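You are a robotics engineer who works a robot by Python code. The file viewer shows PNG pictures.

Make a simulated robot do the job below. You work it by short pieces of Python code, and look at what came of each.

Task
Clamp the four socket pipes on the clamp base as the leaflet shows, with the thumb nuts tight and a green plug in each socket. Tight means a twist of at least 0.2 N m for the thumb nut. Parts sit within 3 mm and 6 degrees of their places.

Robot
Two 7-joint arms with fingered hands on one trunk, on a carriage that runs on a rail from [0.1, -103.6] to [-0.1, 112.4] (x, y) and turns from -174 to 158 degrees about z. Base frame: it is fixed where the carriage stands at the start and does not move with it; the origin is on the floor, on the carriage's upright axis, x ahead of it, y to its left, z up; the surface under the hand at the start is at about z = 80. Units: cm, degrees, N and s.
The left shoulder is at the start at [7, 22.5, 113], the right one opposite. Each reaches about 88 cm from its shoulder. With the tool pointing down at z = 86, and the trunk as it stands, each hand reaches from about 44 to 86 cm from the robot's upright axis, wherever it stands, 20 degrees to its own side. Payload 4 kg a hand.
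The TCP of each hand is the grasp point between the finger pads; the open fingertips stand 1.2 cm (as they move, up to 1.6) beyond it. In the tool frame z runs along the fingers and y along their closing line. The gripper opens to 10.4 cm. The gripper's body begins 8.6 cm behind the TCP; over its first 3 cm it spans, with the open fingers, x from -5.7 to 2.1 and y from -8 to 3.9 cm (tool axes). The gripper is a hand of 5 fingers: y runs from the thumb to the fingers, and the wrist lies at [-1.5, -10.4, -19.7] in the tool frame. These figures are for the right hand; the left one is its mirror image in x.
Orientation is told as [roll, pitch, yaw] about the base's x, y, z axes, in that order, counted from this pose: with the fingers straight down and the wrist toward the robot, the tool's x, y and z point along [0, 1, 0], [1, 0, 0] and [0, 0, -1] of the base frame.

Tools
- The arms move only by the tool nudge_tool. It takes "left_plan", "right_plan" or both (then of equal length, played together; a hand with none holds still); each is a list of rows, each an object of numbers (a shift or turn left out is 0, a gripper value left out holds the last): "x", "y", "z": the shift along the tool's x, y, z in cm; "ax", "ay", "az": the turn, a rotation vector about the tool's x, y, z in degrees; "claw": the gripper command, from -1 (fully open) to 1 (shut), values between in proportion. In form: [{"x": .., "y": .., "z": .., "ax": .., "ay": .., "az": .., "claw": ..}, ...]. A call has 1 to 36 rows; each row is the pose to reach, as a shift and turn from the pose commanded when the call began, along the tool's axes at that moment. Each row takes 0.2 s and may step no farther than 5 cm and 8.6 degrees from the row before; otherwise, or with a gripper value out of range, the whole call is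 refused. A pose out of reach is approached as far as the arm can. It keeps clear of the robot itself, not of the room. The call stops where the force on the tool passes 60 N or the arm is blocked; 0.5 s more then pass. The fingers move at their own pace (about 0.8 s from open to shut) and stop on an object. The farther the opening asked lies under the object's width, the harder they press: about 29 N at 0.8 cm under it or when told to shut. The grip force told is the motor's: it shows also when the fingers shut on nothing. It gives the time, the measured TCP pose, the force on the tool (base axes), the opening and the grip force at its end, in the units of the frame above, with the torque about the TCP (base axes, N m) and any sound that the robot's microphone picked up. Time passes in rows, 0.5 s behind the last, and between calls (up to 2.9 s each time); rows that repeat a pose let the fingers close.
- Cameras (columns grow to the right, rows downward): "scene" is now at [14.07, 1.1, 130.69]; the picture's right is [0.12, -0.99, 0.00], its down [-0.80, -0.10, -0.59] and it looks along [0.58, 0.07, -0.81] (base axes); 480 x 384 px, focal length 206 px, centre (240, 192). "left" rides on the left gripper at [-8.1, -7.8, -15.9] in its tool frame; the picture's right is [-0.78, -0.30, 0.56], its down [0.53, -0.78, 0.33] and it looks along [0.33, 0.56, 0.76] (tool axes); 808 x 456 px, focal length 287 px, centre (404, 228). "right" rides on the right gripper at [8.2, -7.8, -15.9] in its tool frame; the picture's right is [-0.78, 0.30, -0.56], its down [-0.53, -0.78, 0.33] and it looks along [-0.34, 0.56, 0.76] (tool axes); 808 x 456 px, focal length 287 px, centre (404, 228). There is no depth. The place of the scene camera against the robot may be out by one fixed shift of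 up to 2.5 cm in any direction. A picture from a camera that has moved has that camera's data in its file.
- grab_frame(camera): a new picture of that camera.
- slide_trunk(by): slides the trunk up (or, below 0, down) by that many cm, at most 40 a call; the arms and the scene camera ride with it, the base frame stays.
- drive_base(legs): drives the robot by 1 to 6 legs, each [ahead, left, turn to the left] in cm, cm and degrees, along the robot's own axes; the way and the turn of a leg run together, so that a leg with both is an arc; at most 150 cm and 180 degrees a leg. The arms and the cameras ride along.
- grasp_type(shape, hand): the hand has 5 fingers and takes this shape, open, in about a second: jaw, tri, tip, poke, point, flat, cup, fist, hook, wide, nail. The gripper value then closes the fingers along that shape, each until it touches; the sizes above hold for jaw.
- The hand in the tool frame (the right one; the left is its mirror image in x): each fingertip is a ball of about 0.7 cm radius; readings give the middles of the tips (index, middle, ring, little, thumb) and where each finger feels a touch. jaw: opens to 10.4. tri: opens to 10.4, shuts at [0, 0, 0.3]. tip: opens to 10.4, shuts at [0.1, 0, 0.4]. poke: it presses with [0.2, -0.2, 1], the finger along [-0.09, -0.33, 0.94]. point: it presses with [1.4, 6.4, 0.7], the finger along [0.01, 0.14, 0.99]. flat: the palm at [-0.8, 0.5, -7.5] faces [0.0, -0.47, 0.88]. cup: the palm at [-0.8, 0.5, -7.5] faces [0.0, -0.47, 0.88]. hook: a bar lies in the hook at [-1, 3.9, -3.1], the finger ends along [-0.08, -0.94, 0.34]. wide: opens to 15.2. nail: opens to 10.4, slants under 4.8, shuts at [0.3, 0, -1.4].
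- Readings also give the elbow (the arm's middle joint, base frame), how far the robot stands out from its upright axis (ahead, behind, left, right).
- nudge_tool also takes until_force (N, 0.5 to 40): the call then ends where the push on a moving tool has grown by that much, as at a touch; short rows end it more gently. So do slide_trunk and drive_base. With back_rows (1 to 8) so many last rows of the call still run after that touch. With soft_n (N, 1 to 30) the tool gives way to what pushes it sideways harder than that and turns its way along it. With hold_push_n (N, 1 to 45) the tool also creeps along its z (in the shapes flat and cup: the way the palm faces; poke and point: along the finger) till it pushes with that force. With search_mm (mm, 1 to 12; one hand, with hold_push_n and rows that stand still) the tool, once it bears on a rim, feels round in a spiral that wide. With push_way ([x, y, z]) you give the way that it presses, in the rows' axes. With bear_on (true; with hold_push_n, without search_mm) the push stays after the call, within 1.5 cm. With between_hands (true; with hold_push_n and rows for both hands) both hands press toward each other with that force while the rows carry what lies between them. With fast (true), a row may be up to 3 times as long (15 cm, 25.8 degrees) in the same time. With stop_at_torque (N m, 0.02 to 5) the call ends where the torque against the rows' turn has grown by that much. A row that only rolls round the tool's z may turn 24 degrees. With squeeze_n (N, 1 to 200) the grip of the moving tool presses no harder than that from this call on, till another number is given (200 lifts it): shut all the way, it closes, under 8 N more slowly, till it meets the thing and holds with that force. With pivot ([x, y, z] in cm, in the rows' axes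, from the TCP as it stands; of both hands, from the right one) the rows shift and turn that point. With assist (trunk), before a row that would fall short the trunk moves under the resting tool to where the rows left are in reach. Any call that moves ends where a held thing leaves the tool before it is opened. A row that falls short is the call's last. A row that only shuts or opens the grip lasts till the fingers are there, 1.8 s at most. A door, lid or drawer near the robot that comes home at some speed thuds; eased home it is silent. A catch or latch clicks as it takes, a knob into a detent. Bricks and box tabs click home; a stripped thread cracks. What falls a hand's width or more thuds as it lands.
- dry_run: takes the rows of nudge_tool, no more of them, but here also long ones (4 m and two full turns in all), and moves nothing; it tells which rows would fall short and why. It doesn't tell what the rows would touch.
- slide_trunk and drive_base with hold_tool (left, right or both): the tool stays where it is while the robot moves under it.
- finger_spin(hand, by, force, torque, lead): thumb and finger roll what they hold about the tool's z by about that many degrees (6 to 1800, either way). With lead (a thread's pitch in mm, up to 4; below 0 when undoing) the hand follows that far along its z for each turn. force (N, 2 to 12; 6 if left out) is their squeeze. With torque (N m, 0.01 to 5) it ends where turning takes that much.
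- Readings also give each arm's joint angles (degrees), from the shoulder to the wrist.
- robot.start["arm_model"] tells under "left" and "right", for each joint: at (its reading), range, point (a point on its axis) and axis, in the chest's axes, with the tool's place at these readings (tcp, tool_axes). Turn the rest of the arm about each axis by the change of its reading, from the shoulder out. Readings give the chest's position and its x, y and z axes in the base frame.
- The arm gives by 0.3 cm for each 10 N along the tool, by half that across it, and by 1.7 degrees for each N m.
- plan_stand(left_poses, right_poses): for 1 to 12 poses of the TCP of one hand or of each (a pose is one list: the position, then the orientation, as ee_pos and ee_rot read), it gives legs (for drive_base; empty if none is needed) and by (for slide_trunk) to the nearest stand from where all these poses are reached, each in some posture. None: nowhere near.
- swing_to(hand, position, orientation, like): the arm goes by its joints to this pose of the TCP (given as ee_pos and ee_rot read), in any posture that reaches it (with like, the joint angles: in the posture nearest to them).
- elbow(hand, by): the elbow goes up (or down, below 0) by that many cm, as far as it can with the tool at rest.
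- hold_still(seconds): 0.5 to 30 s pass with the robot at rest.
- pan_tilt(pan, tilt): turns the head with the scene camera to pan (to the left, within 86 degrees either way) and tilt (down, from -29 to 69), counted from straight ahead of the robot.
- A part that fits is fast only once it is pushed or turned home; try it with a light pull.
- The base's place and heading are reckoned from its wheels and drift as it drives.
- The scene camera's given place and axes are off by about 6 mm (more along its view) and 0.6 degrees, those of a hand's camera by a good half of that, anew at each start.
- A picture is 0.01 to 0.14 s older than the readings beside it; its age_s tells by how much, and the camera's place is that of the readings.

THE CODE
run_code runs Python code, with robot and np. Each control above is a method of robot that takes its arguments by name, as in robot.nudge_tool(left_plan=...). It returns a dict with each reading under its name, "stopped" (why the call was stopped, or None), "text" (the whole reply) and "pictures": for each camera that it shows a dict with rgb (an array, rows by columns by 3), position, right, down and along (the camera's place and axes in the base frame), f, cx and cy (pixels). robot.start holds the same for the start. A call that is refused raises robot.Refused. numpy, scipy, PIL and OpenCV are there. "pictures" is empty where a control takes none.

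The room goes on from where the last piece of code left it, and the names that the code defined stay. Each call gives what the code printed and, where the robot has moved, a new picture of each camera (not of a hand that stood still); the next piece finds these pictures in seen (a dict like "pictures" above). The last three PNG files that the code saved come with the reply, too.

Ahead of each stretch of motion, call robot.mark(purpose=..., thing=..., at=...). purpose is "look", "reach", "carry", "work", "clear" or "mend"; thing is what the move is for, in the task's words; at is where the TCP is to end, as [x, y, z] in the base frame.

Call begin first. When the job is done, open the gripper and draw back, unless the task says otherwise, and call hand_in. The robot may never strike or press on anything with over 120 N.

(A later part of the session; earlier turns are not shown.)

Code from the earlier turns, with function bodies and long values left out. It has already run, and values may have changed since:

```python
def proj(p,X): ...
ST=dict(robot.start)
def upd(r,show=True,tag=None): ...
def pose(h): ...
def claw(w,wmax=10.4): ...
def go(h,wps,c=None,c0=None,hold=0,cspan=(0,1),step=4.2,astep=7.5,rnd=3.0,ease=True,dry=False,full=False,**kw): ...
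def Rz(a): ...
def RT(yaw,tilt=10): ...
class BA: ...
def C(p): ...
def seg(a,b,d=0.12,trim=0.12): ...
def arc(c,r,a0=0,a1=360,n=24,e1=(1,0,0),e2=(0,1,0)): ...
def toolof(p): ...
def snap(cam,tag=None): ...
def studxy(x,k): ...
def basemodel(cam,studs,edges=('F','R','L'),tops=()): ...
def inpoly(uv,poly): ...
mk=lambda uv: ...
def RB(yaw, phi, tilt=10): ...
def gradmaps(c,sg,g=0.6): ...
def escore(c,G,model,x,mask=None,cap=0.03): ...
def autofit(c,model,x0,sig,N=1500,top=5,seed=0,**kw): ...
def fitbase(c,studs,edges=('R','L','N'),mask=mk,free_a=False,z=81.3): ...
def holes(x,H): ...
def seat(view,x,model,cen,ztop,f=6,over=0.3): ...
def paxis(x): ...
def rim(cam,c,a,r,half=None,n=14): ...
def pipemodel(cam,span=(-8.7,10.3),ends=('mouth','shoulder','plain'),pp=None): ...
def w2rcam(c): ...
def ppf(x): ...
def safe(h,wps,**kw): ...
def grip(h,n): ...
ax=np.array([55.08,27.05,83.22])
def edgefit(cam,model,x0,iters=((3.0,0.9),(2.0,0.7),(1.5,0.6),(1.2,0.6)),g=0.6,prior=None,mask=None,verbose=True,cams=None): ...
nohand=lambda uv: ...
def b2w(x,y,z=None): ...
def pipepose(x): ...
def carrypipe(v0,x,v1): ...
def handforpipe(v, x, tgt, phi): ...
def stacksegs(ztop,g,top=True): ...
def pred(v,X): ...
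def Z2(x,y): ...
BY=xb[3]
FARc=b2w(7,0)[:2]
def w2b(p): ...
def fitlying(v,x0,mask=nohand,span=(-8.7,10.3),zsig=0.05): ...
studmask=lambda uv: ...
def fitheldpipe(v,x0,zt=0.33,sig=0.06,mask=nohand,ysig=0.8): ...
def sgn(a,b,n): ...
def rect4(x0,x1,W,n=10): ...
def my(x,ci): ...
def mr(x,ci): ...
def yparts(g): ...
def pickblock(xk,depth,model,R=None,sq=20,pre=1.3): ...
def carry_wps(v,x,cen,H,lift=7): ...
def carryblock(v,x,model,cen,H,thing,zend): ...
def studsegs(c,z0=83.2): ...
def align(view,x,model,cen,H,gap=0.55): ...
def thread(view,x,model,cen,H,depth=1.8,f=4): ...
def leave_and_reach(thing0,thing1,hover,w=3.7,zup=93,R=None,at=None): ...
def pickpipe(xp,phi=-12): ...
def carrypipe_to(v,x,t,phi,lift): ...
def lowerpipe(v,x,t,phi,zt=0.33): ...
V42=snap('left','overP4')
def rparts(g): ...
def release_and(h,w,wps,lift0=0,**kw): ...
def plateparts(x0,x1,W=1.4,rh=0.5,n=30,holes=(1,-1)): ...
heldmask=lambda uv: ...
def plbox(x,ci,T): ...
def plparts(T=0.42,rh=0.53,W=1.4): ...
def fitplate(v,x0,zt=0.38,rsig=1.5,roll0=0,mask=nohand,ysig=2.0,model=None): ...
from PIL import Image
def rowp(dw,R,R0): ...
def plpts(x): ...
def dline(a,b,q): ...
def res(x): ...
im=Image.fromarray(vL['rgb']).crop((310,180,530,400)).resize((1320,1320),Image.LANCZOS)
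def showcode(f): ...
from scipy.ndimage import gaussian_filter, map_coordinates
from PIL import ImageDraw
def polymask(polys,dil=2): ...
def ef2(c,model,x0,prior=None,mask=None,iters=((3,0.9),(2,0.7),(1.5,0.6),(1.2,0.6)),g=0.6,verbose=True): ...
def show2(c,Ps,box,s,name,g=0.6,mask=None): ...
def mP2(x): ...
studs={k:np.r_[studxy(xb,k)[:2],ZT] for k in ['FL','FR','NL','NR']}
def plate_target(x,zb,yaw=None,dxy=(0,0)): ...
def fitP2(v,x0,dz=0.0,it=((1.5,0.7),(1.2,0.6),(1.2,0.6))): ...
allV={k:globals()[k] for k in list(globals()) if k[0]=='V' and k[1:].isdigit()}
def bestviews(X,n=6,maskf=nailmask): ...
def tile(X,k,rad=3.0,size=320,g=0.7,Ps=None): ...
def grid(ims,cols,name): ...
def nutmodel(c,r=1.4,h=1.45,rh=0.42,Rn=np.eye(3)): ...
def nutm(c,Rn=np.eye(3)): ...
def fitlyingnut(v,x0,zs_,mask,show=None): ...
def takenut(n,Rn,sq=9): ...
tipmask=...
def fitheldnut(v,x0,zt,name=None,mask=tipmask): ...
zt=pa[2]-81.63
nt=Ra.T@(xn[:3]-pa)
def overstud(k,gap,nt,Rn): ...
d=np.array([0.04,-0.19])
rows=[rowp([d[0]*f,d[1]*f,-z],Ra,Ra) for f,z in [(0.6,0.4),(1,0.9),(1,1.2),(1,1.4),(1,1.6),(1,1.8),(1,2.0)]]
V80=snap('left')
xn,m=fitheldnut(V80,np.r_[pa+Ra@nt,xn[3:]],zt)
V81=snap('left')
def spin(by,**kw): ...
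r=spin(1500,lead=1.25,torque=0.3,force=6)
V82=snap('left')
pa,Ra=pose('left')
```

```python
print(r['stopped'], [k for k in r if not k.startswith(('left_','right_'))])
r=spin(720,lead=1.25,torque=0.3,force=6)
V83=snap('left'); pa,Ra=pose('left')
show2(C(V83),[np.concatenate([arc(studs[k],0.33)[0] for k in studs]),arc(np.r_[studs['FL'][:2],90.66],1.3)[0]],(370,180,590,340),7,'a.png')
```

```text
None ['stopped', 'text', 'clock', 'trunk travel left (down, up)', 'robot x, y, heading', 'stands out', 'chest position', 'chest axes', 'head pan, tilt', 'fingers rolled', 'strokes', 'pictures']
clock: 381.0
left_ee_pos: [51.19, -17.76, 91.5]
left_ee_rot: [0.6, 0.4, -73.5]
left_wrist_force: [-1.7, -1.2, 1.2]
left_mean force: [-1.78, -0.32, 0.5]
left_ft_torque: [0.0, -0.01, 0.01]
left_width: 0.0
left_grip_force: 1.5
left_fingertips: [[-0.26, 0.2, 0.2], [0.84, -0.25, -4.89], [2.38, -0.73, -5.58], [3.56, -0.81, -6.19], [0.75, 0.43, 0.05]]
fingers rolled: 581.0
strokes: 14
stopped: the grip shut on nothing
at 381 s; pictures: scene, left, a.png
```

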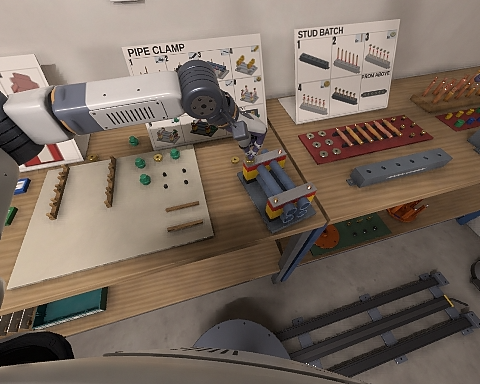

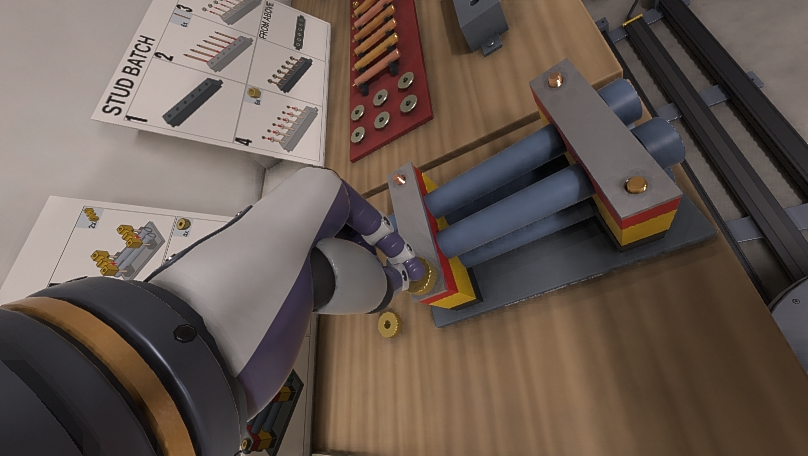

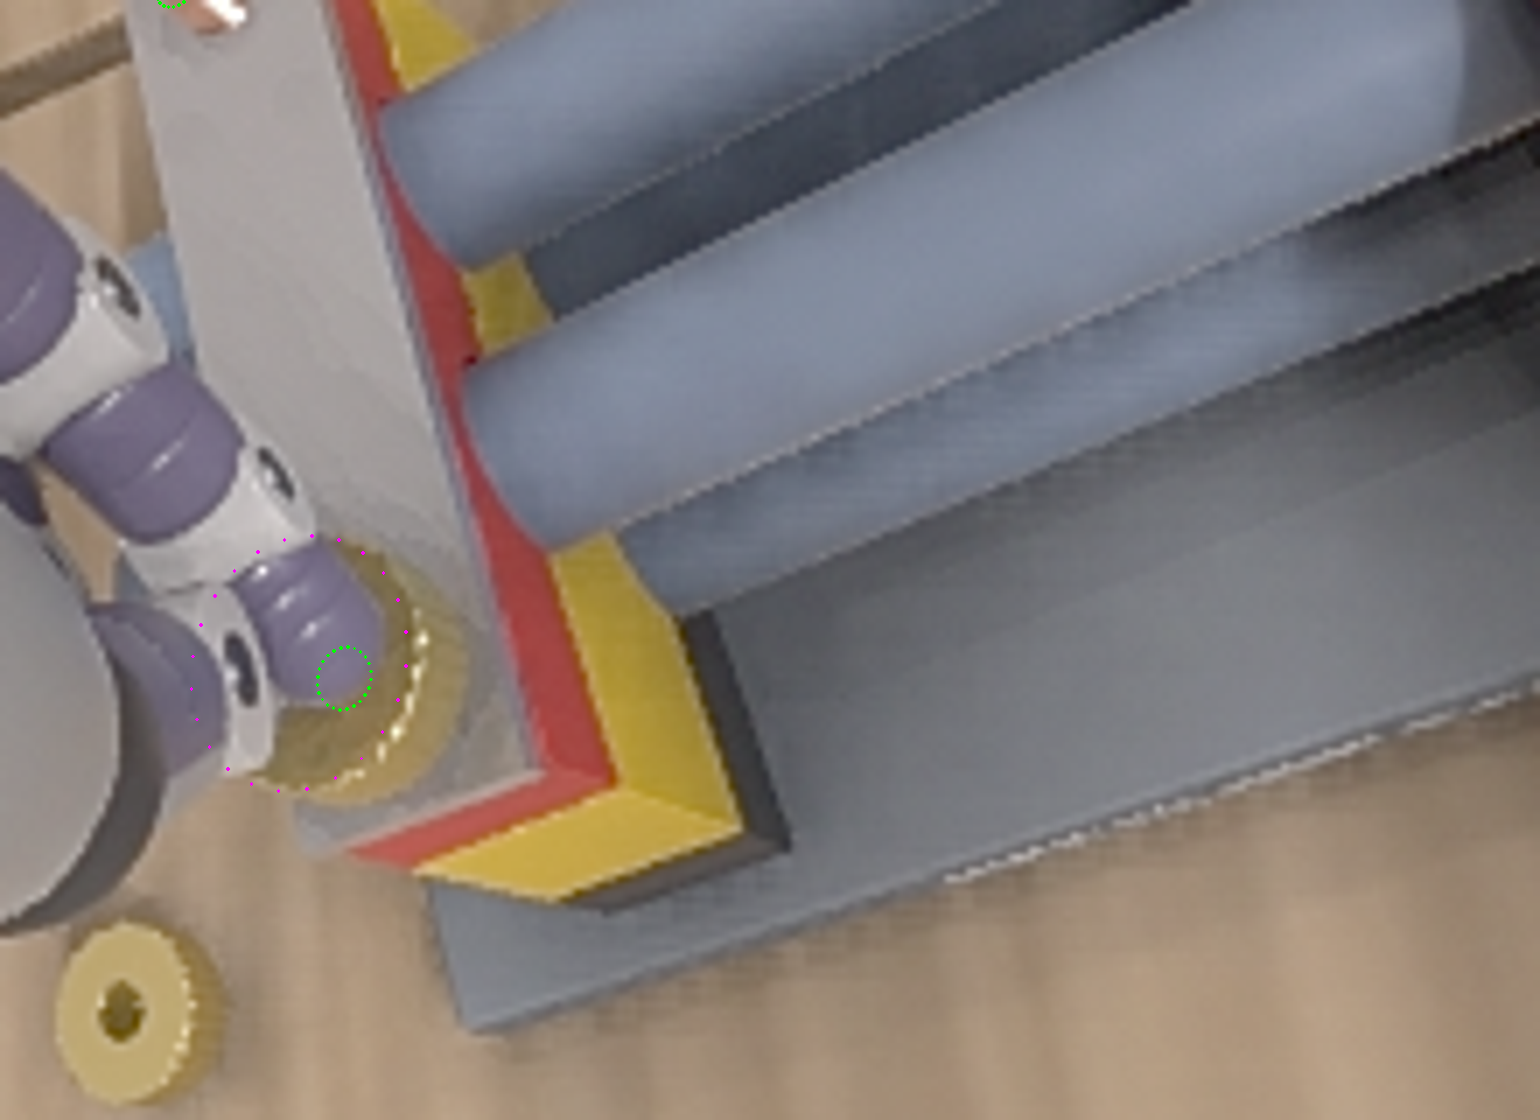

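```python
pa,Ra=pose('left')
robot.mark(purpose='mend',thing='thumb nut',at=[51.4,-18.0,90.35])
Rv=RT(-73.5,0)
go('left',[(np.r_[studs['FL'][:2],91.75],Rv)],c=claw(4.0),c0=1.0,cspan=(0,0.3),step=0.3,hold=3)
r=ST['last']; print(r['left_fingertips'],r['left_width'])
V84=snap('left'); pa,Ra=pose('left'); c=C(V84)
def fitstudnut(v,k,z0=90.66,mask=None,fixxy=False):
    c=C(v); m=nutm(c)
    if fixxy: pr=lambda x:[(x[0]-studs[k][0])/0.03,(x[1]-studs[k][1])/0.03]
    else: pr=lambda x:[(x[2]-z0)/0.01]
    return ef2(c,m,np.r_[studs[k][:2],z0],pr,mask,iters=((3,0.9),(2,0.7),(1.5,0.6),(1.2,0.6))),m
x,m=fitstudnut(V84,'FL'); print('in tool',np.round(Ra.T@(x-pa),2))
def platesegs(cen,z=89.06):
    R=Rz(BY+90); t=np.r_[cen[:2],z]
    return np.concatenate([seg(t+R@a,t+R@b,0.25)[0] for a,b in [([-6.2,-1.4,0],[6.2,-1.4,0]),([-6.2,1.4,0],[6.2,1.4,0]),([-6.2,-1.4,0],[-6.2,1.4,0]),([6.2,-1.4,0],[6.2,1.4,0])]])
show2(c,[m(x)[0],np.concatenate([arc(studs[k],0.33)[0] for k in studs]),platesegs(FARc)],(350,150,520,330),7,'a.png')
```

```text
t 382.2 stopped None | pos [51.55, -17.89, 91.71] rot [0.0, 0.1, -73.4] F [0.1, 0.3, 0.8] T [-0.02, -0.03, 0.05] w 3.89 g 0.1 q [83.7, 37.0, -85.0, 105.4, 73.0, -57.6, 21.0]
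   > left_mean force: [0.0, 0.05, 0.26]
   > left joints allow a turn about the tool's z of: [170.0, -160.0]
[[-0.02, 2.7, 0.45], [0.93, -0.29, -4.64], [2.38, -0.73, -5.58], [3.56, -0.81, -6.19], [0.08, -2.78, 0.32]] 3.89
ef2 [ 51.33 -17.99  90.66] +- [0.01 0.01 0.01] n 68 med 0.33
in tool [-0.18  0.01  1.11]
at 382 s; pictures: scene, left, a.png
```

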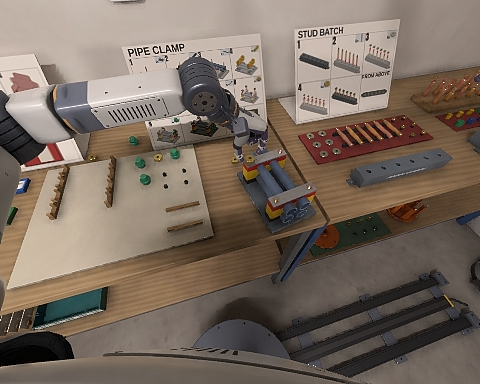

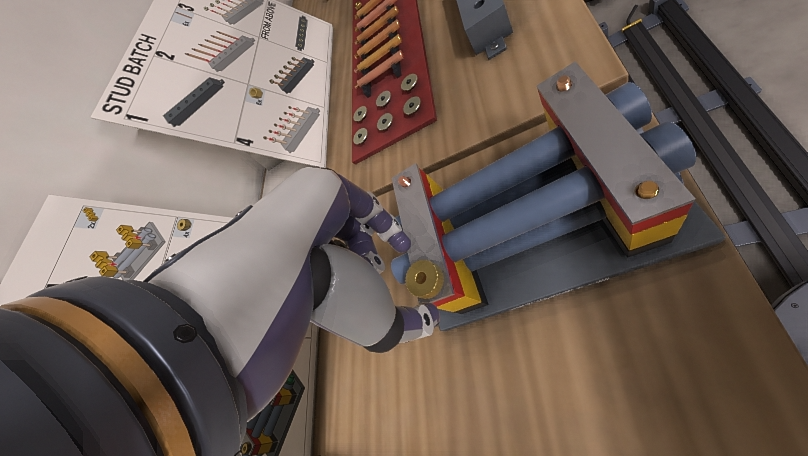

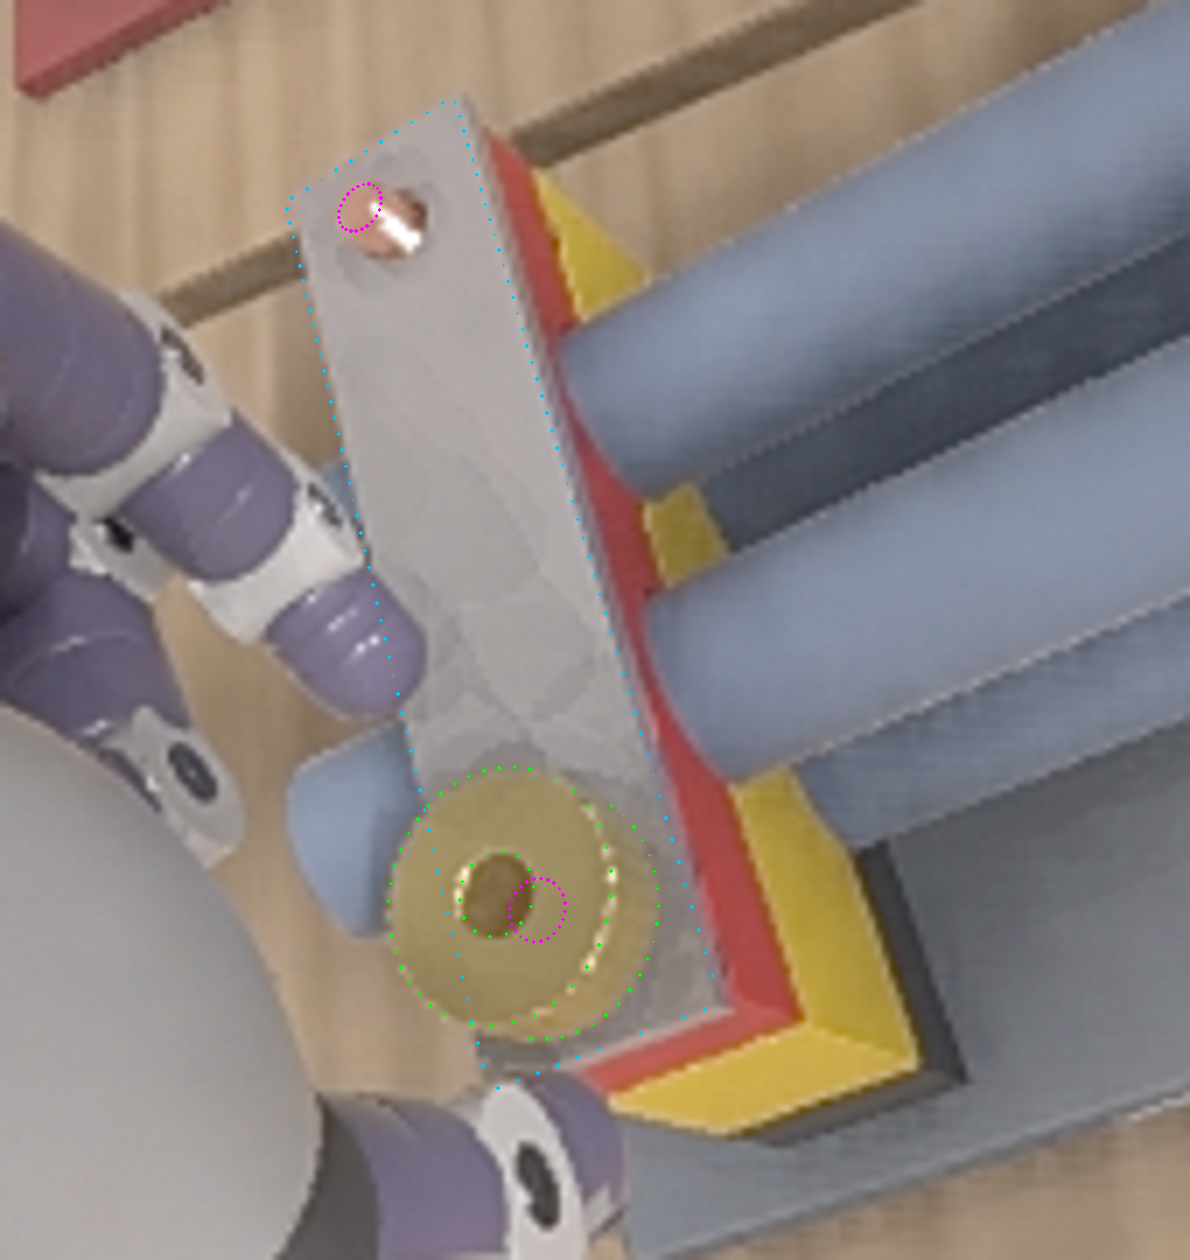

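```python
robot.mark(purpose='work',thing='thumb nut',at=[51.35,-18.0,90.35])
rows=[dict(x=-0.1,z=0.5),dict(x=-0.16,z=1.0),dict(x=-0.16,z=1.25),dict(x=-0.16,z=1.38)]
r=robot.nudge_tool(left_plan=rows,until_force=5); upd(r,False)
print(r['stopped'],r['left_ee_pos'],r['left_wrist_force'],r.get('left_touch'))
r=robot.nudge_tool(left_plan=[{'claw':1.0}]*3,squeeze_n=25); upd(r,False)
def rep(r): print(r['stopped'],'pos',r['left_ee_pos'],'rot',r['left_ee_rot'],'F',r['left_wrist_force'],r.get('left_mean force'),'T',r['left_ft_torque'],'tips',r['left_fingertips'][0],r['left_fingertips'][4],'touch',r.get('left_touch'),'w',r['left_width'],'g',r['left_grip_force'],[l for l in r['text'].split('\n') if 'sound' in l or 'heard' in l or 'torque' in l and not l.startswith(('left_ft','right_ft'))])
rep(r)
V85=snap('left')
show2(C(V85),[],(360,210,470,330),9,'a.png')
```

```text
None [51.31, -17.83, 90.28] [-0.5, 0.1, 0.1] None
None pos [51.3, -17.78, 90.25] rot [0.0, 0.1, -73.2] F [-0.5, 0.9, 0.4] [-0.05, 0.68, 0.01] T [0.02, 0.0, 0.0] tips [0.02, 1.79, 0.35] [-0.13, -1.72, 0.3] touch [[0.05, 1.45, 0.3], None, None, None, [-0.01, -1.17, 0.32]] w 2.07 g 25.0 []
at 385 s; pictures: scene, left, a.png
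```

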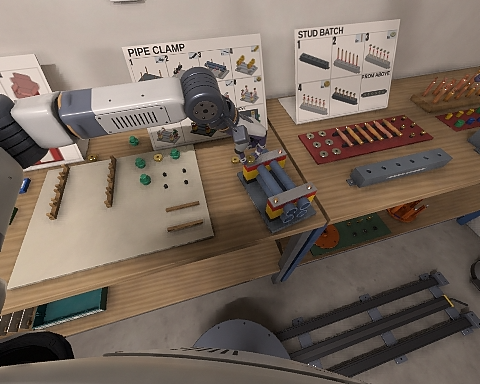

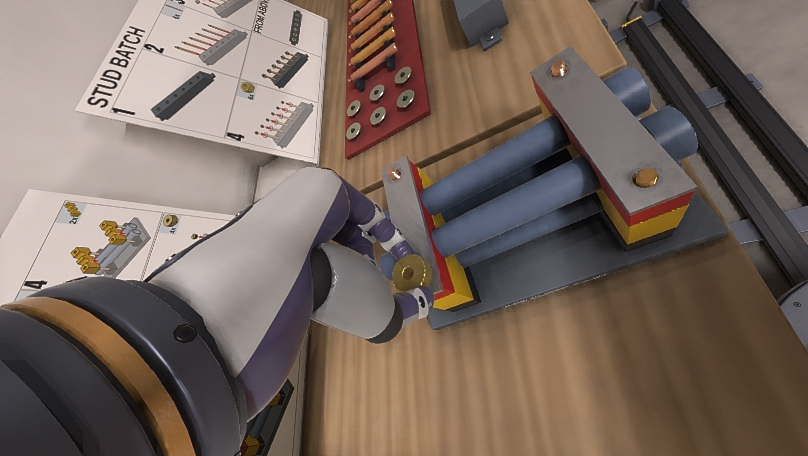

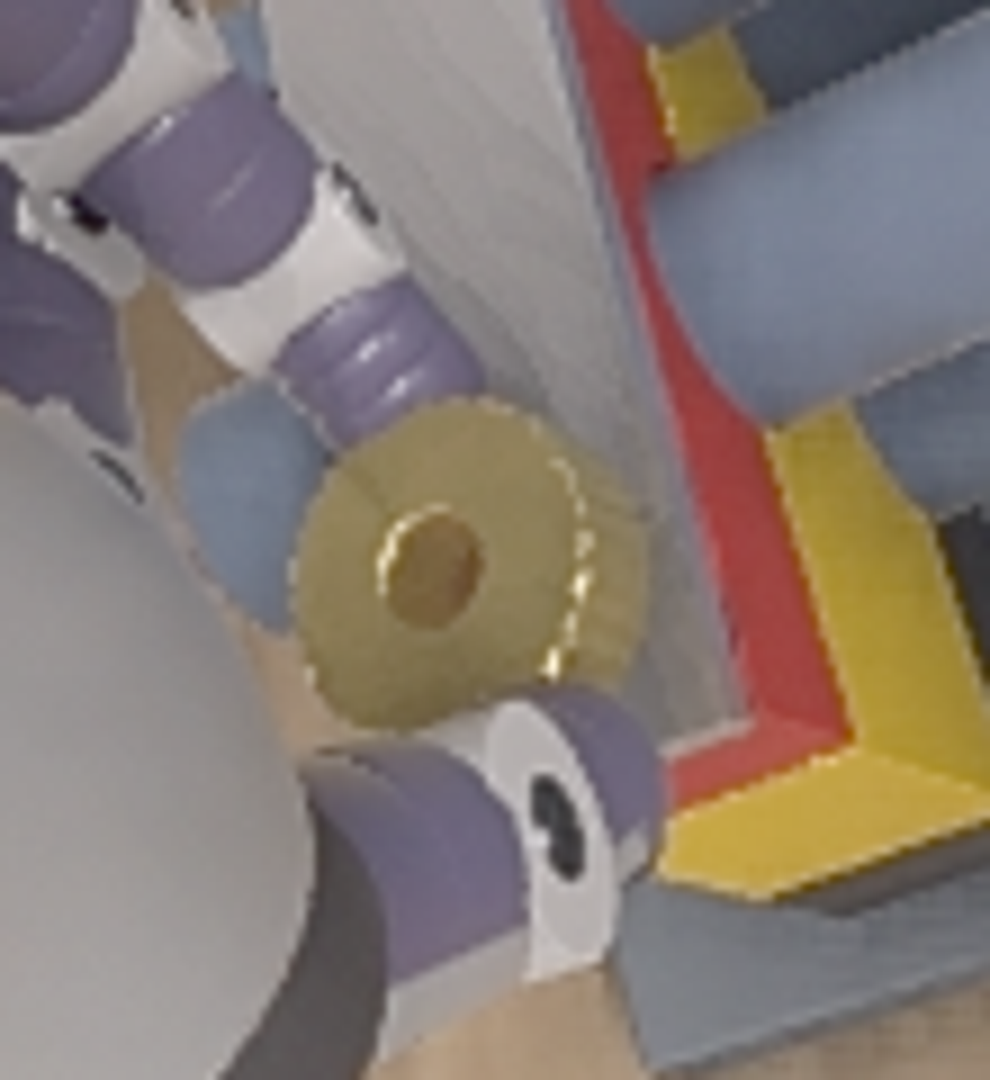

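```python
rows=[dict(az=a) for a in np.arange(3,25,3.0)]
r=robot.nudge_tool(left_plan=rows,stop_at_torque=0.3,pivot=[0.0,0.13,0.0]); upd(r,False); rep(r)
V86=snap('left')
show2(C(V86),[],(360,210,470,330),9,'a.png')
```

```text
None pos [51.38, -17.95, 90.41] rot [-0.1, -0.2, -97.6] F [-3.3, 4.1, -0.2] None T [0.01, 0.02, 0.16] tips [-0.08, 1.74, 0.28] [-0.33, -1.68, 0.33] touch [[-0.01, 1.45, 0.3], None, None, None, [-0.23, -1.17, 0.4]] w 2.02 g 25.0 []
at 387 s; pictures: scene, left, a.png
```

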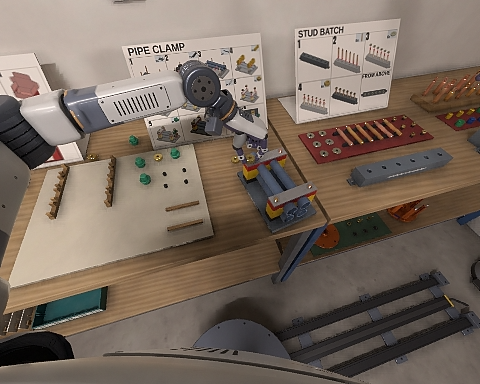

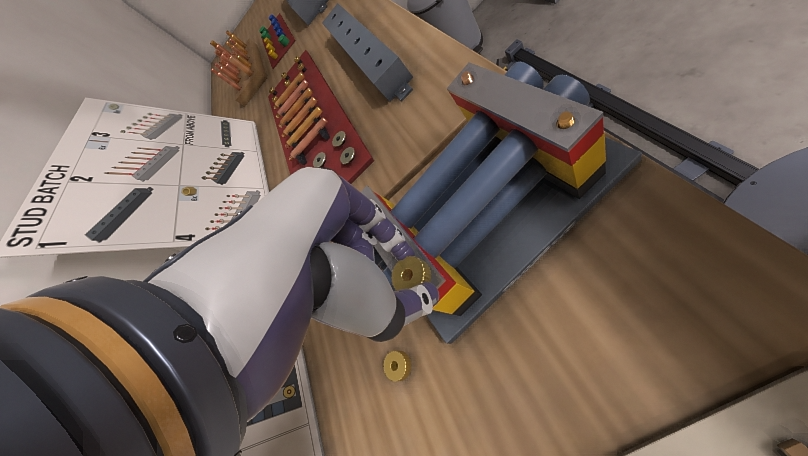

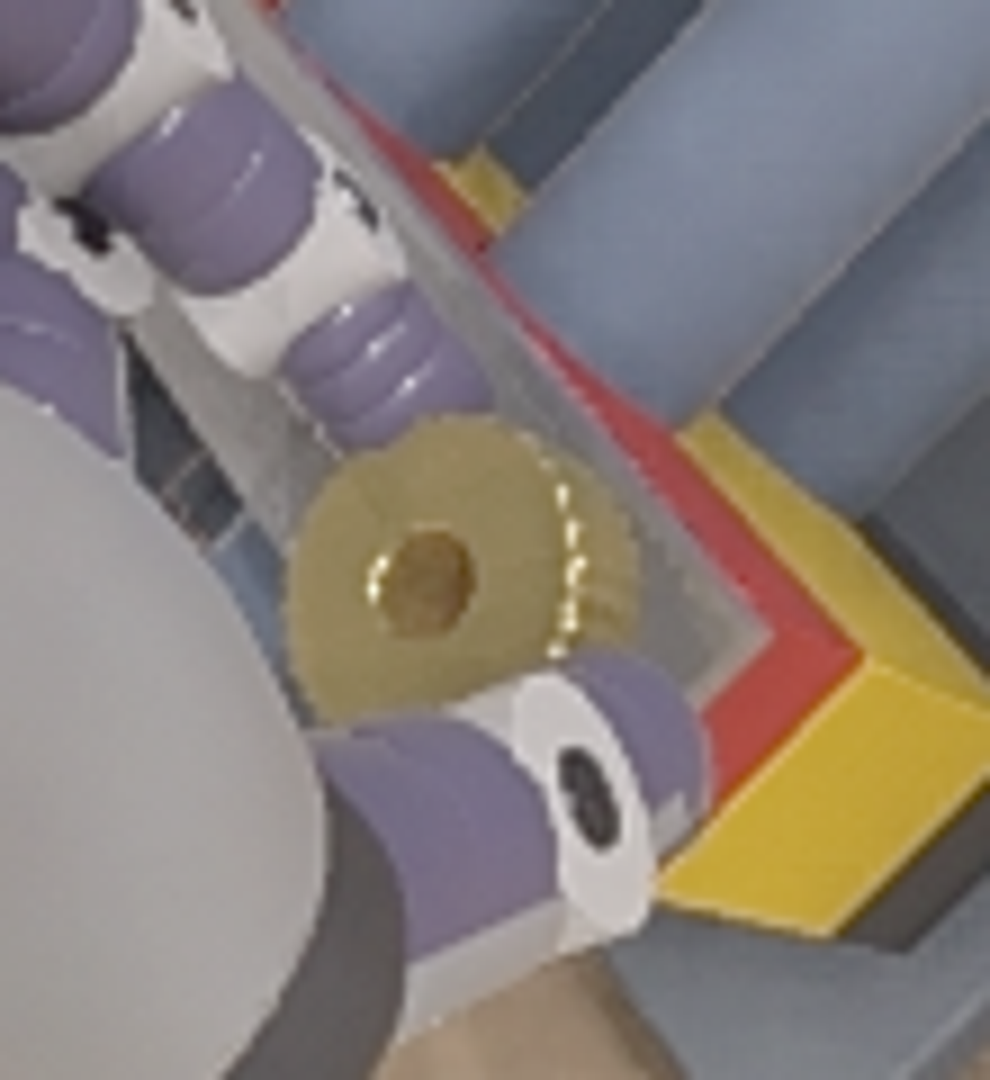

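```python
pa,Ra=pose('left')
dF=Ra.T@np.array([-3.3,4.1,0])*0.012
rows=[dict(x=float(dF[0]*min(1,a/9)),y=float(dF[1]*min(1,a/9)),az=float(a),claw=1.0) for a in np.arange(3,25,3.0)]
r=robot.nudge_tool(left_plan=rows,stop_at_torque=0.16,pivot=[0.0,0.1,0.0],squeeze_n=200); upd(r,False); rep(r)
V87=snap('left')
show2(C(V87),[],(360,210,470,330),9,'a.png')
```

```text
None pos [51.22, -17.87, 90.17] rot [-0.2, -0.3, -121.2] F [-4.6, 5.8, -0.1] None T [0.02, 0.03, 0.2] tips [-0.08, 1.74, 0.28] [-0.33, -1.54, 0.28] touch [[-0.03, 1.28, 0.33], None, None, None, [-0.05, -1.15, 0.36]] w 1.96 g 28.9 []
at 389 s; pictures: scene, left, a.png
```

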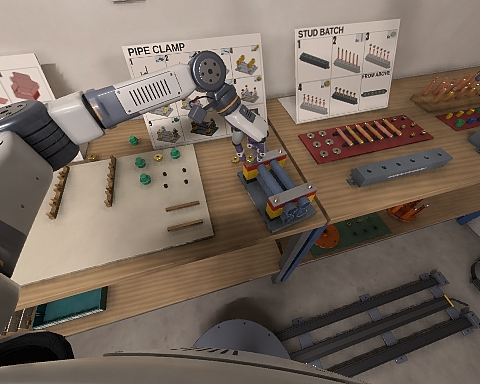

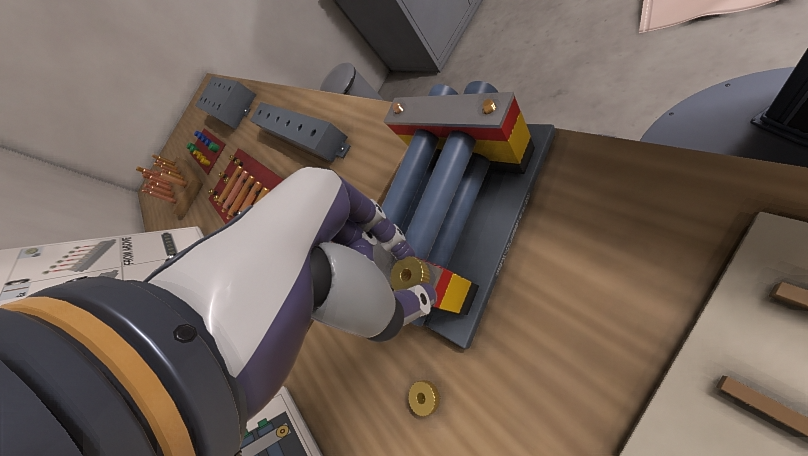

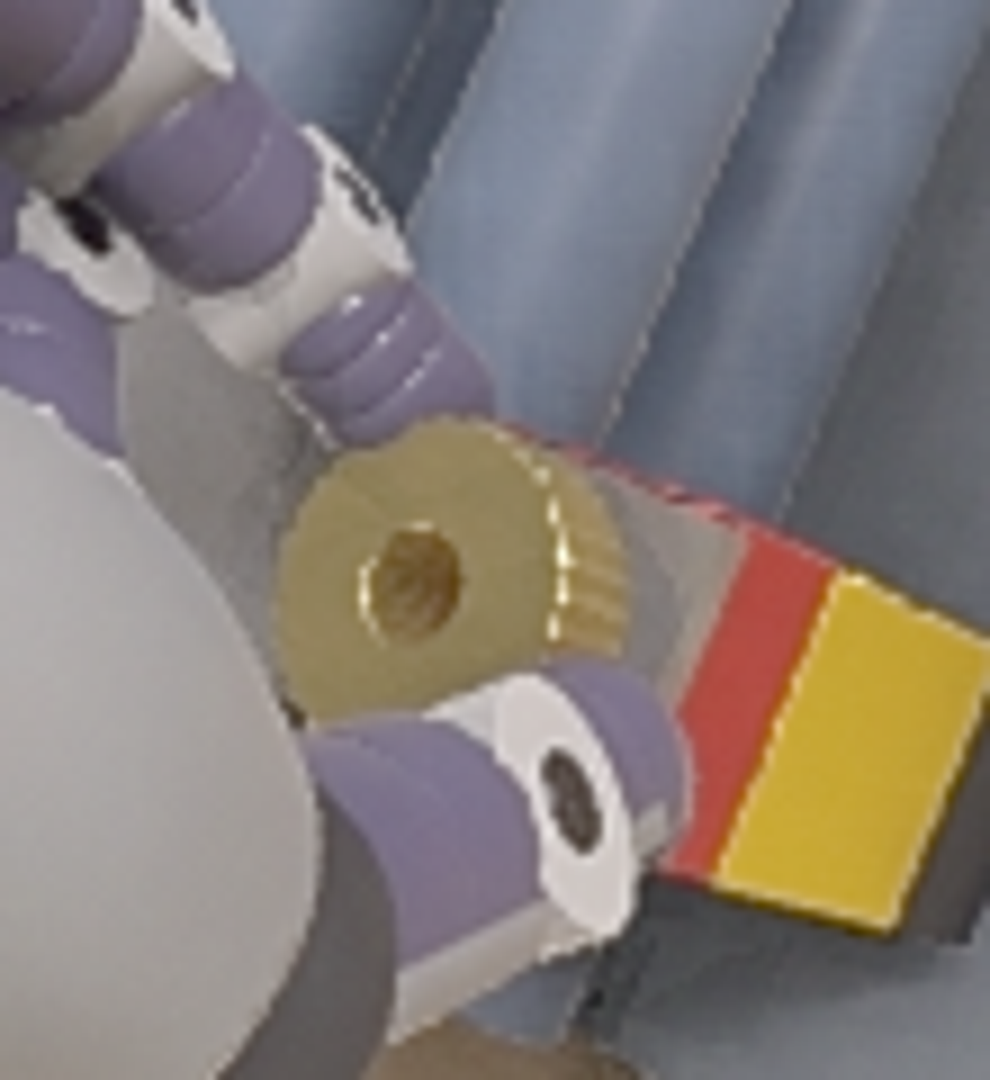

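```python
import matplotlib
matplotlib.use('Agg')
import matplotlib.pyplot as plt
def ring(c,x,r_,dz,az):
    P_=np.stack([x[0]+r_*np.cos(np.radians(az)),x[1]+r_*np.sin(np.radians(az)),np.full(len(az),x[2]-dz)],1); uv=proj(c,P_)
    return map_coordinates(c['rgb'].astype(float).mean(2),[uv[:,1],uv[:,0]],order=3)
def unwrapside(c,x,a0,a1):
    az=np.arange(a0,a1,0.5); return az,np.array([ring(c,x,1.3+min(0,dz),max(0,dz),az) for dz in np.arange(-0.3,1.1,0.02)])
fig,ax=plt.subplots(6,1,figsize=(14,13))
c=C(V42); x=ef2(c,nutm(c),np.r_[67.85,7.75,82.42],lambda x:[(x[2]-82.42)/0.01]); a0=np.degrees(np.arctan2(*(c['position']-x)[[1,0]]))
az,im=unwrapside(c,x,a0-80,a0+80); ax[0].imshow(im,extent=[az[0],az[-1],1.1,-0.3],aspect='auto',cmap='gray')
XN={}
for i,(k,v) in enumerate([('V84',V84),('V85',V85),('V86',V86),('V87',V87)]):
    c=C(v); x,m=fitstudnut(v,'FL',mask=tipmask); XN[k]=x; a0=np.degrees(np.arctan2(*(c['position']-x)[[1,0]]))%360; print(k,a0)
    az,im=unwrapside(c,x,60,260); ax[i+1].imshow(im,extent=[az[0],az[-1],1.1,-0.3],aspect='auto',cmap='gray'); ax[i+1].set_xticks(np.arange(60,261,10))
plt.tight_layout(); plt.savefig('a.png',dpi=100)
```

```text
Traceback (most recent call last):
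  File "code134", line 2, in <module>
    import matplotlib
ModuleNotFoundError: No module named 'matplotlib'
at 389 s; pictures: none, as the robot has not moved
```

```python
def ring(c,x,r_,dz,az):
    P_=np.stack([x[0]+r_*np.cos(np.radians(az)),x[1]+r_*np.sin(np.radians(az)),np.full(len(az),x[2]-dz)],1); uv=proj(c,P_)
    return map_coordinates(c['rgb'].astype(float).mean(2),[uv[:,1],uv[:,0]],order=3)
def unwrapside(c,x,a0,a1):
    az=np.arange(a0,a1,1/8.); return az,np.array([ring(c,x,1.3+min(0,dz),max(0,dz),az) for dz in np.arange(-0.3,1.1,0.007)])
def strip(az,im,label):
    lo,hi=np.percentile(im,[3,97]); I=Image.fromarray((np.clip((im-lo)/(hi-lo),0,1)*255).astype(np.uint8)).convert('RGB'); d=ImageDraw.Draw(I)
    for a in range(int(np.ceil(az[0]/10))*10,int(az[-1]),10):
        u=(a-az[0])*8; d.line([u,im.shape[0]-12,u,im.shape[0]],fill=(0,255,0)); d.text((u+2,im.shape[0]-12),str(a),fill=(0,255,0))
    d.text((2,2),label,fill=(255,0,0)); return I
ims=[]
c=C(V42); x=ef2(c,nutm(c),np.r_[67.85,7.75,82.42],lambda x:[(x[2]-82.42)/0.01]); a0=round(np.degrees(np.arctan2(*(c['position']-x)[[1,0]]))%360)
az,im=unwrapside(c,x,a0-100,a0+100); ims.append(strip(az,im,'V42'))
sg_=im[70:150].mean(0)[300:-300]; a_=az[300:-300]; sg_=sg_-gaussian_filter(sg_,60)
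print([(N,round(abs((sg_*np.exp(-1j*N*np.radians(a_))).mean()),2)) for N in range(20,44,2)])
XN={}
for i,(k,v) in enumerate([('V84',V84),('V85',V85),('V86',V86),('V87',V87)]):
    c=C(v); x,m=fitstudnut(v,'FL',mask=tipmask); XN[k]=x; a0=np.degrees(np.arctan2(*(c['position']-x)[[1,0]]))%360; print(k,a0)
    az,im=unwrapside(c,x,60,260); ims.append(strip(az,im,k))
grid(ims,1,'a.png')
```

```text
ef2 [67.87  7.75 82.42] +- [0.01 0.01 0.01] n 65 med 0.34
[(20, np.float64(0.46)), (22, np.float64(0.05)), (24, np.float64(0.47)), (26, np.float64(0.67)), (28, np.float64(0.18)), (30, np.float64(1.35)), (32, np.float64(1.1)), (34, np.float64(1.17)), (36, np.float64(0.54)), (38, np.float64(0.26)), (40, np.float64(0.46)), (42, np.float64(0.2))]
ef2 [ 51.33 -17.99  90.66] +- [0.01 0.01 0.01] n 57 med 0.31
V84 150.58694277695034
ef2 [ 51.22 -17.85  90.66] +- [0.01 0.01 0.01] n 51 med 0.41
V85 150.5074779704205
ef2 [ 51.37 -17.95  90.66] +- [0.01 0.01 0.01] n 43 med 0.39
V86 126.67854539825245
ef2 [ 51.25 -17.84  90.66] +- [0.01 0.01 0.01] n 29 med 0.36
V87 102.601436109469
at 389 s; pictures: a.png
```

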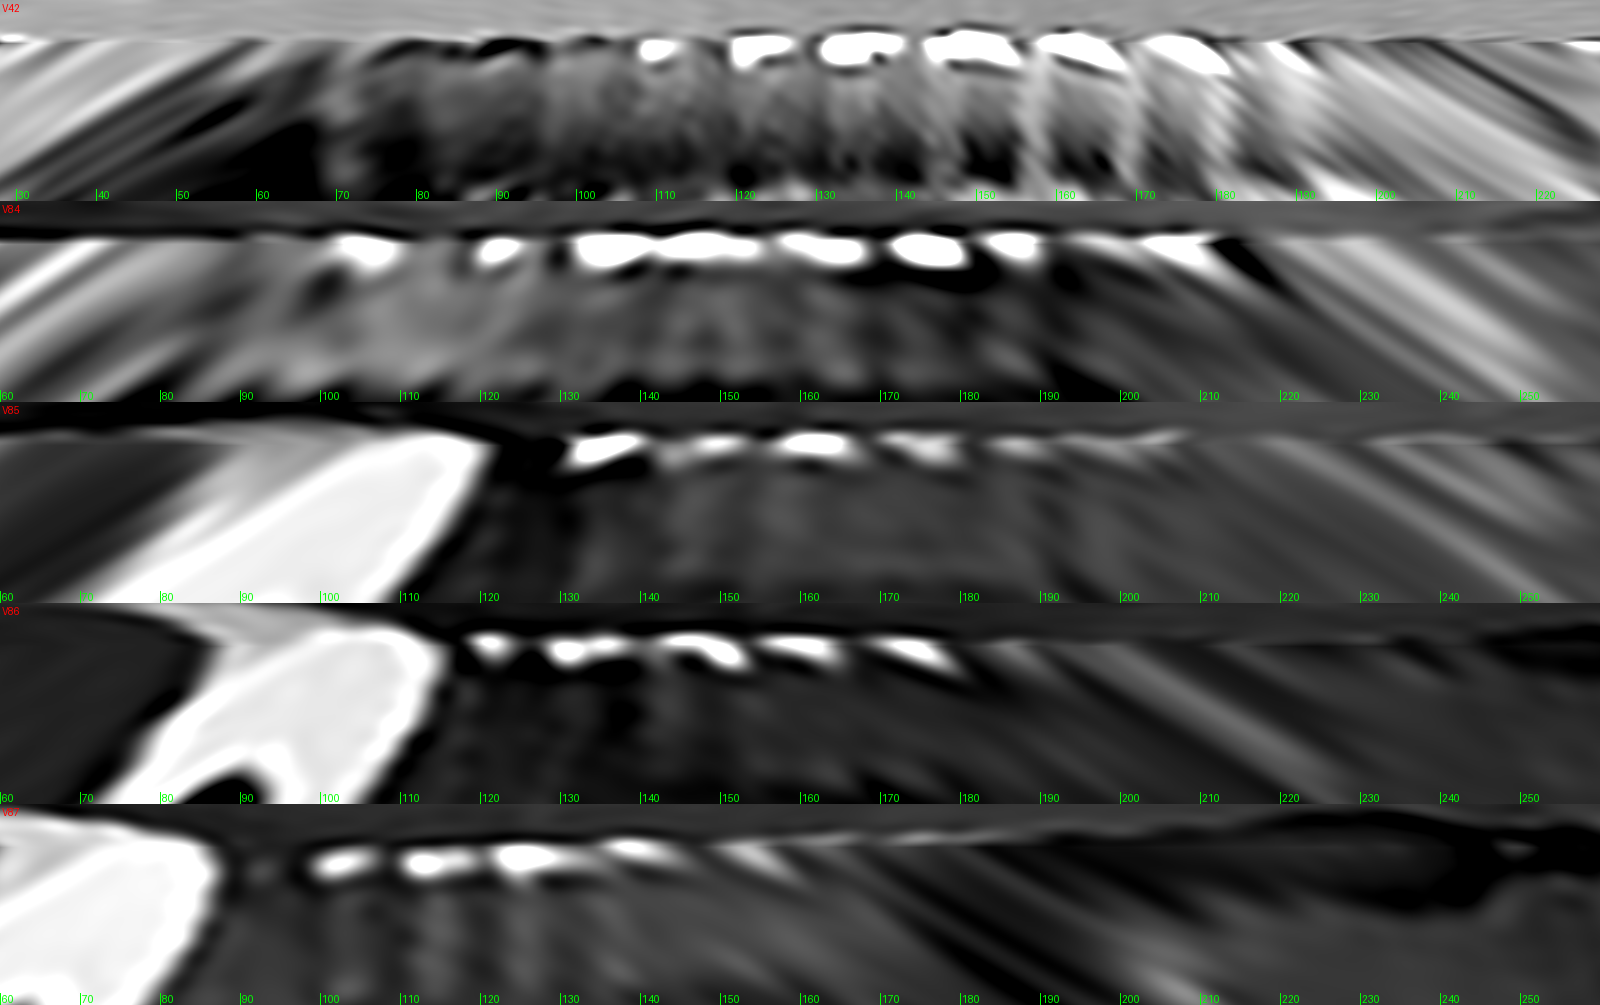

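```python
for k,v in [('V85',V85),('V86',V86),('V87',V87)]:
    p_,R_=toolof(v); print(k,np.round(R_.T@(XN[k]-p_),2))
p_,R_=toolof(V87); nc=R_.T@(XN['V87']-p_)
rows=[dict(x=float(0.08*min(1,a/15)),az=float(a)) for a in np.arange(3,31,3.0)]
r=robot.nudge_tool(left_plan=rows,stop_at_torque=0.11,pivot=[float(nc[0]),float(nc[1]),0.0]); upd(r,False); rep(r)
V88=snap('left')
x,m=fitstudnut(V88,'FL',mask=tipmask); p_,R_=toolof(V88); print(np.round(R_.T@(x-p_),2))
ims=[]
for k,v,xx in [('V87',V87,XN['V87']),('V88',V88,x)]:
    az,im=unwrapside(C(v),xx,20,220); ims.append(strip(az,im,k))
grid(ims,1,'b.png')
show2(C(V88),[],(360,210,470,330),9,'a.png')
```

```text
V85 [-0.11  0.05 -0.42]
V86 [ 0.01 -0.01 -0.39]
V87 [ 0.11  0.14 -0.39]
None pos [51.49, -17.87, 90.2] rot [0.1, -0.3, -151.2] F [-2.0, 5.5, -0.9] None T [-0.01, 0.04, 0.29] tips [-0.08, 1.67, 0.32] [0.5, -1.62, 0.18] touch [[-0.16, 1.39, 0.33], None, None, None, [0.56, -1.27, 0.26]] w 2.0 g 29.0 []
ef2 [ 51.41 -17.84  90.66] +- [0.01 0.01 0.01] n 49 med 0.44
[-0.02  0.06 -0.4 ]
at 392 s; pictures: scene, left, b.png, a.png
```

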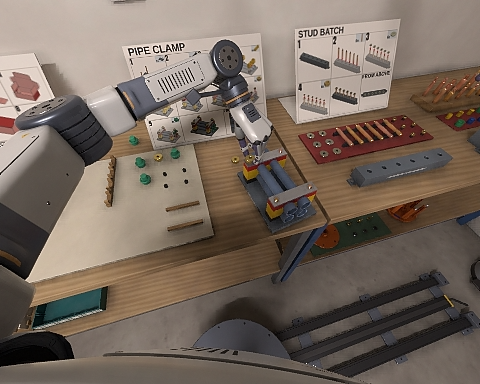

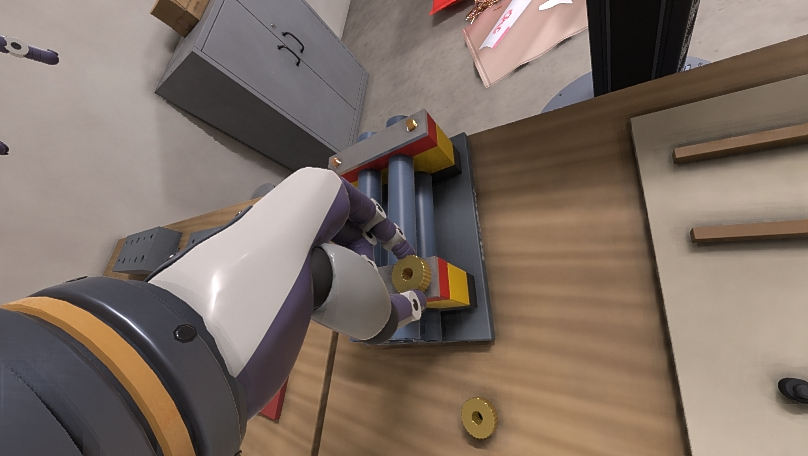

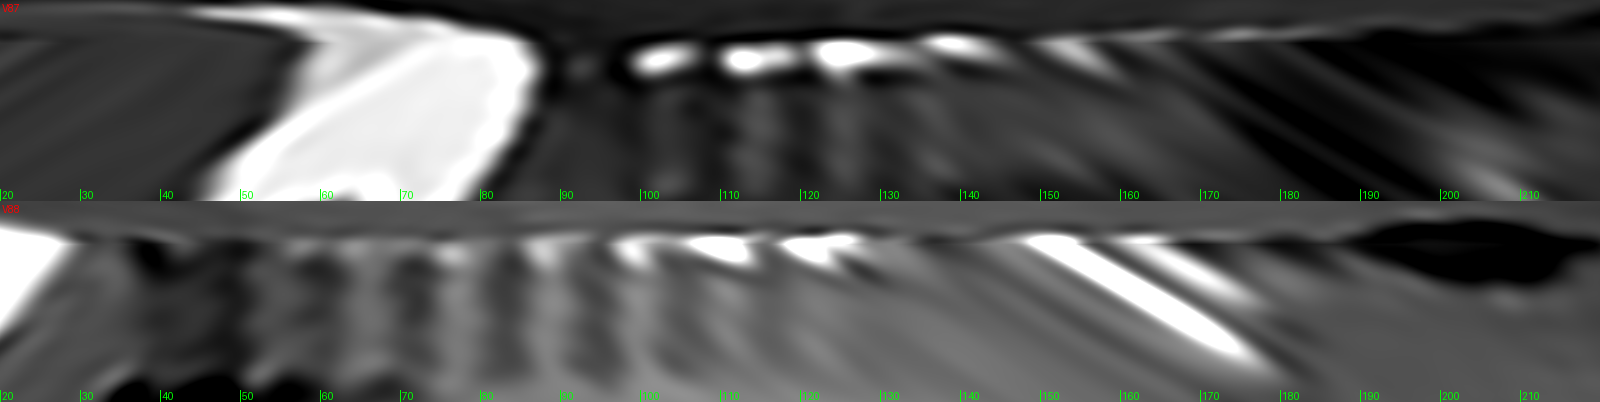

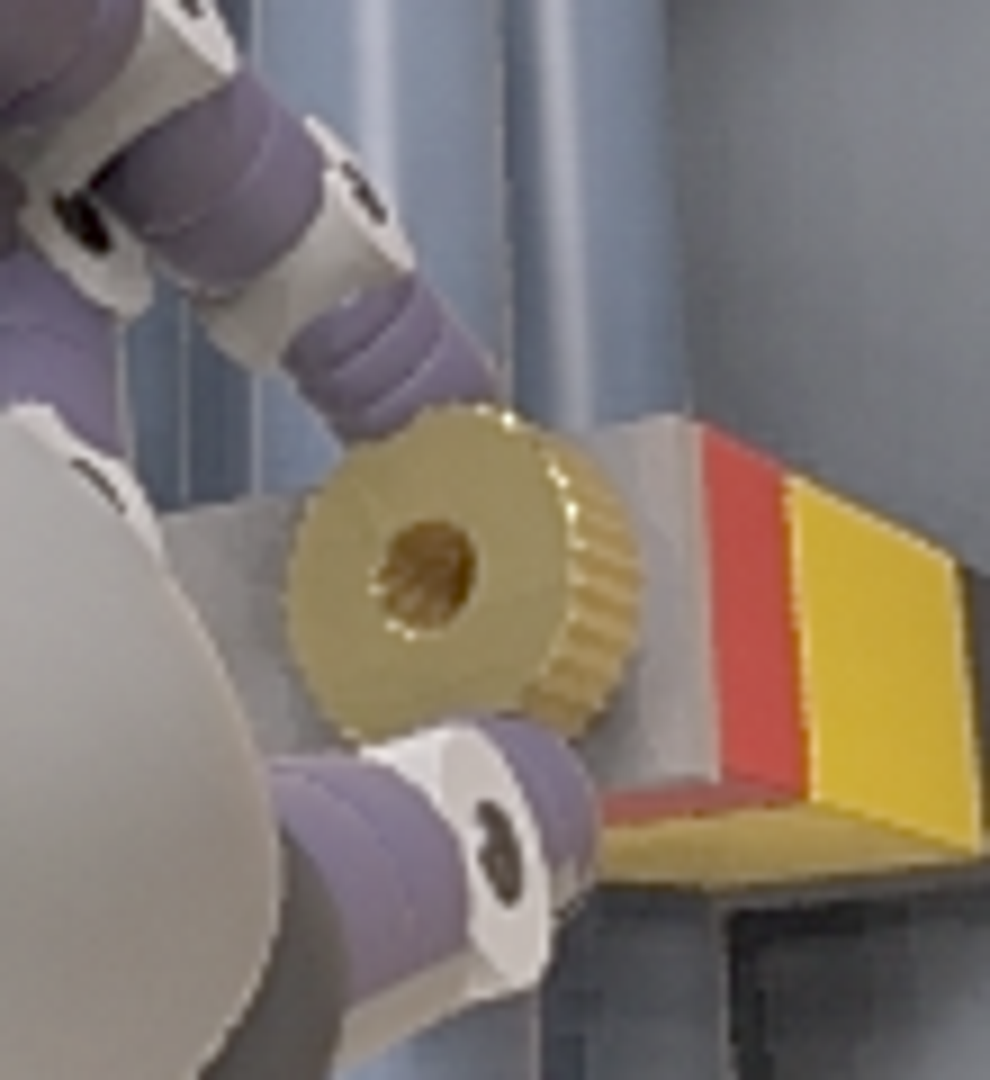

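```python
pa,Ra=pose('left')
n3=np.array([60.74,-16.28,81.63]); R3=RT(-55,0)
w=[(pa+[0,0,2.8],RT(-146,0)),(np.array([57.5,-16.6,93.2]),RT(-95,0)),(np.r_[n3[:2],88.0],RT(-62,0)),(np.r_[n3[:2],83.5],R3)]
safe('left',w,step=2.5,astep=8,rnd=2)
robot.mark(purpose='clear',thing='thumb nut',at=[51.5,-17.9,93.0])
r=robot.nudge_tool(left_plan=[{'claw':claw(4.4)}]); upd(r,False); rep(r)
robot.mark(purpose='reach',thing='thumb nut',at=[60.74,-16.28,81.3])
go('left',w,step=2.5,astep=8,rnd=2,hold=1)
V89=snap('left'); allV['V89']=V89
n3=fitlyingnut(V89,n3,80.03,None,'a.png'); pa,Ra=pose('left'); print(np.round(Ra.T@(n3-pa),2),ST['last']['left_fingertips'])
```

```text
None pos [51.46, -17.82, 90.2] rot [0.2, -0.4, -150.2] F [0.2, -0.2, 0.0] [0.39, 0.14, -0.13] T [0.01, 0.01, -0.03] tips [0.01, 2.88, 0.4] [0.04, -2.98, 0.32] touch None w 4.5 g 0.0 []
t 398.9 stopped None | pos [60.92, -16.65, 83.68] rot [0.3, 0.3, -56.3] F [-0.3, 0.3, 0.4] T [-0.01, 0.0, 0.02] w 4.5 g 0.1 q [78.1, 35.3, -89.2, 90.9, 62.7, -51.0, 29.6]
   > left joints allow a turn about the tool's z of: [110.0, -160.0]
ef2 [ 60.68 -16.33  81.63] +- [0.01 0.01 0.01] n 67 med 0.24
[ 0.07 -0.32  2.09] [[0.01, 2.88, 0.4], [0.79, -0.42, -4.76], [2.49, -0.71, -5.5], [3.52, -0.75, -6.21], [0.04, -2.98, 0.32]]
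at 399 s; pictures: scene, left, a.png
```

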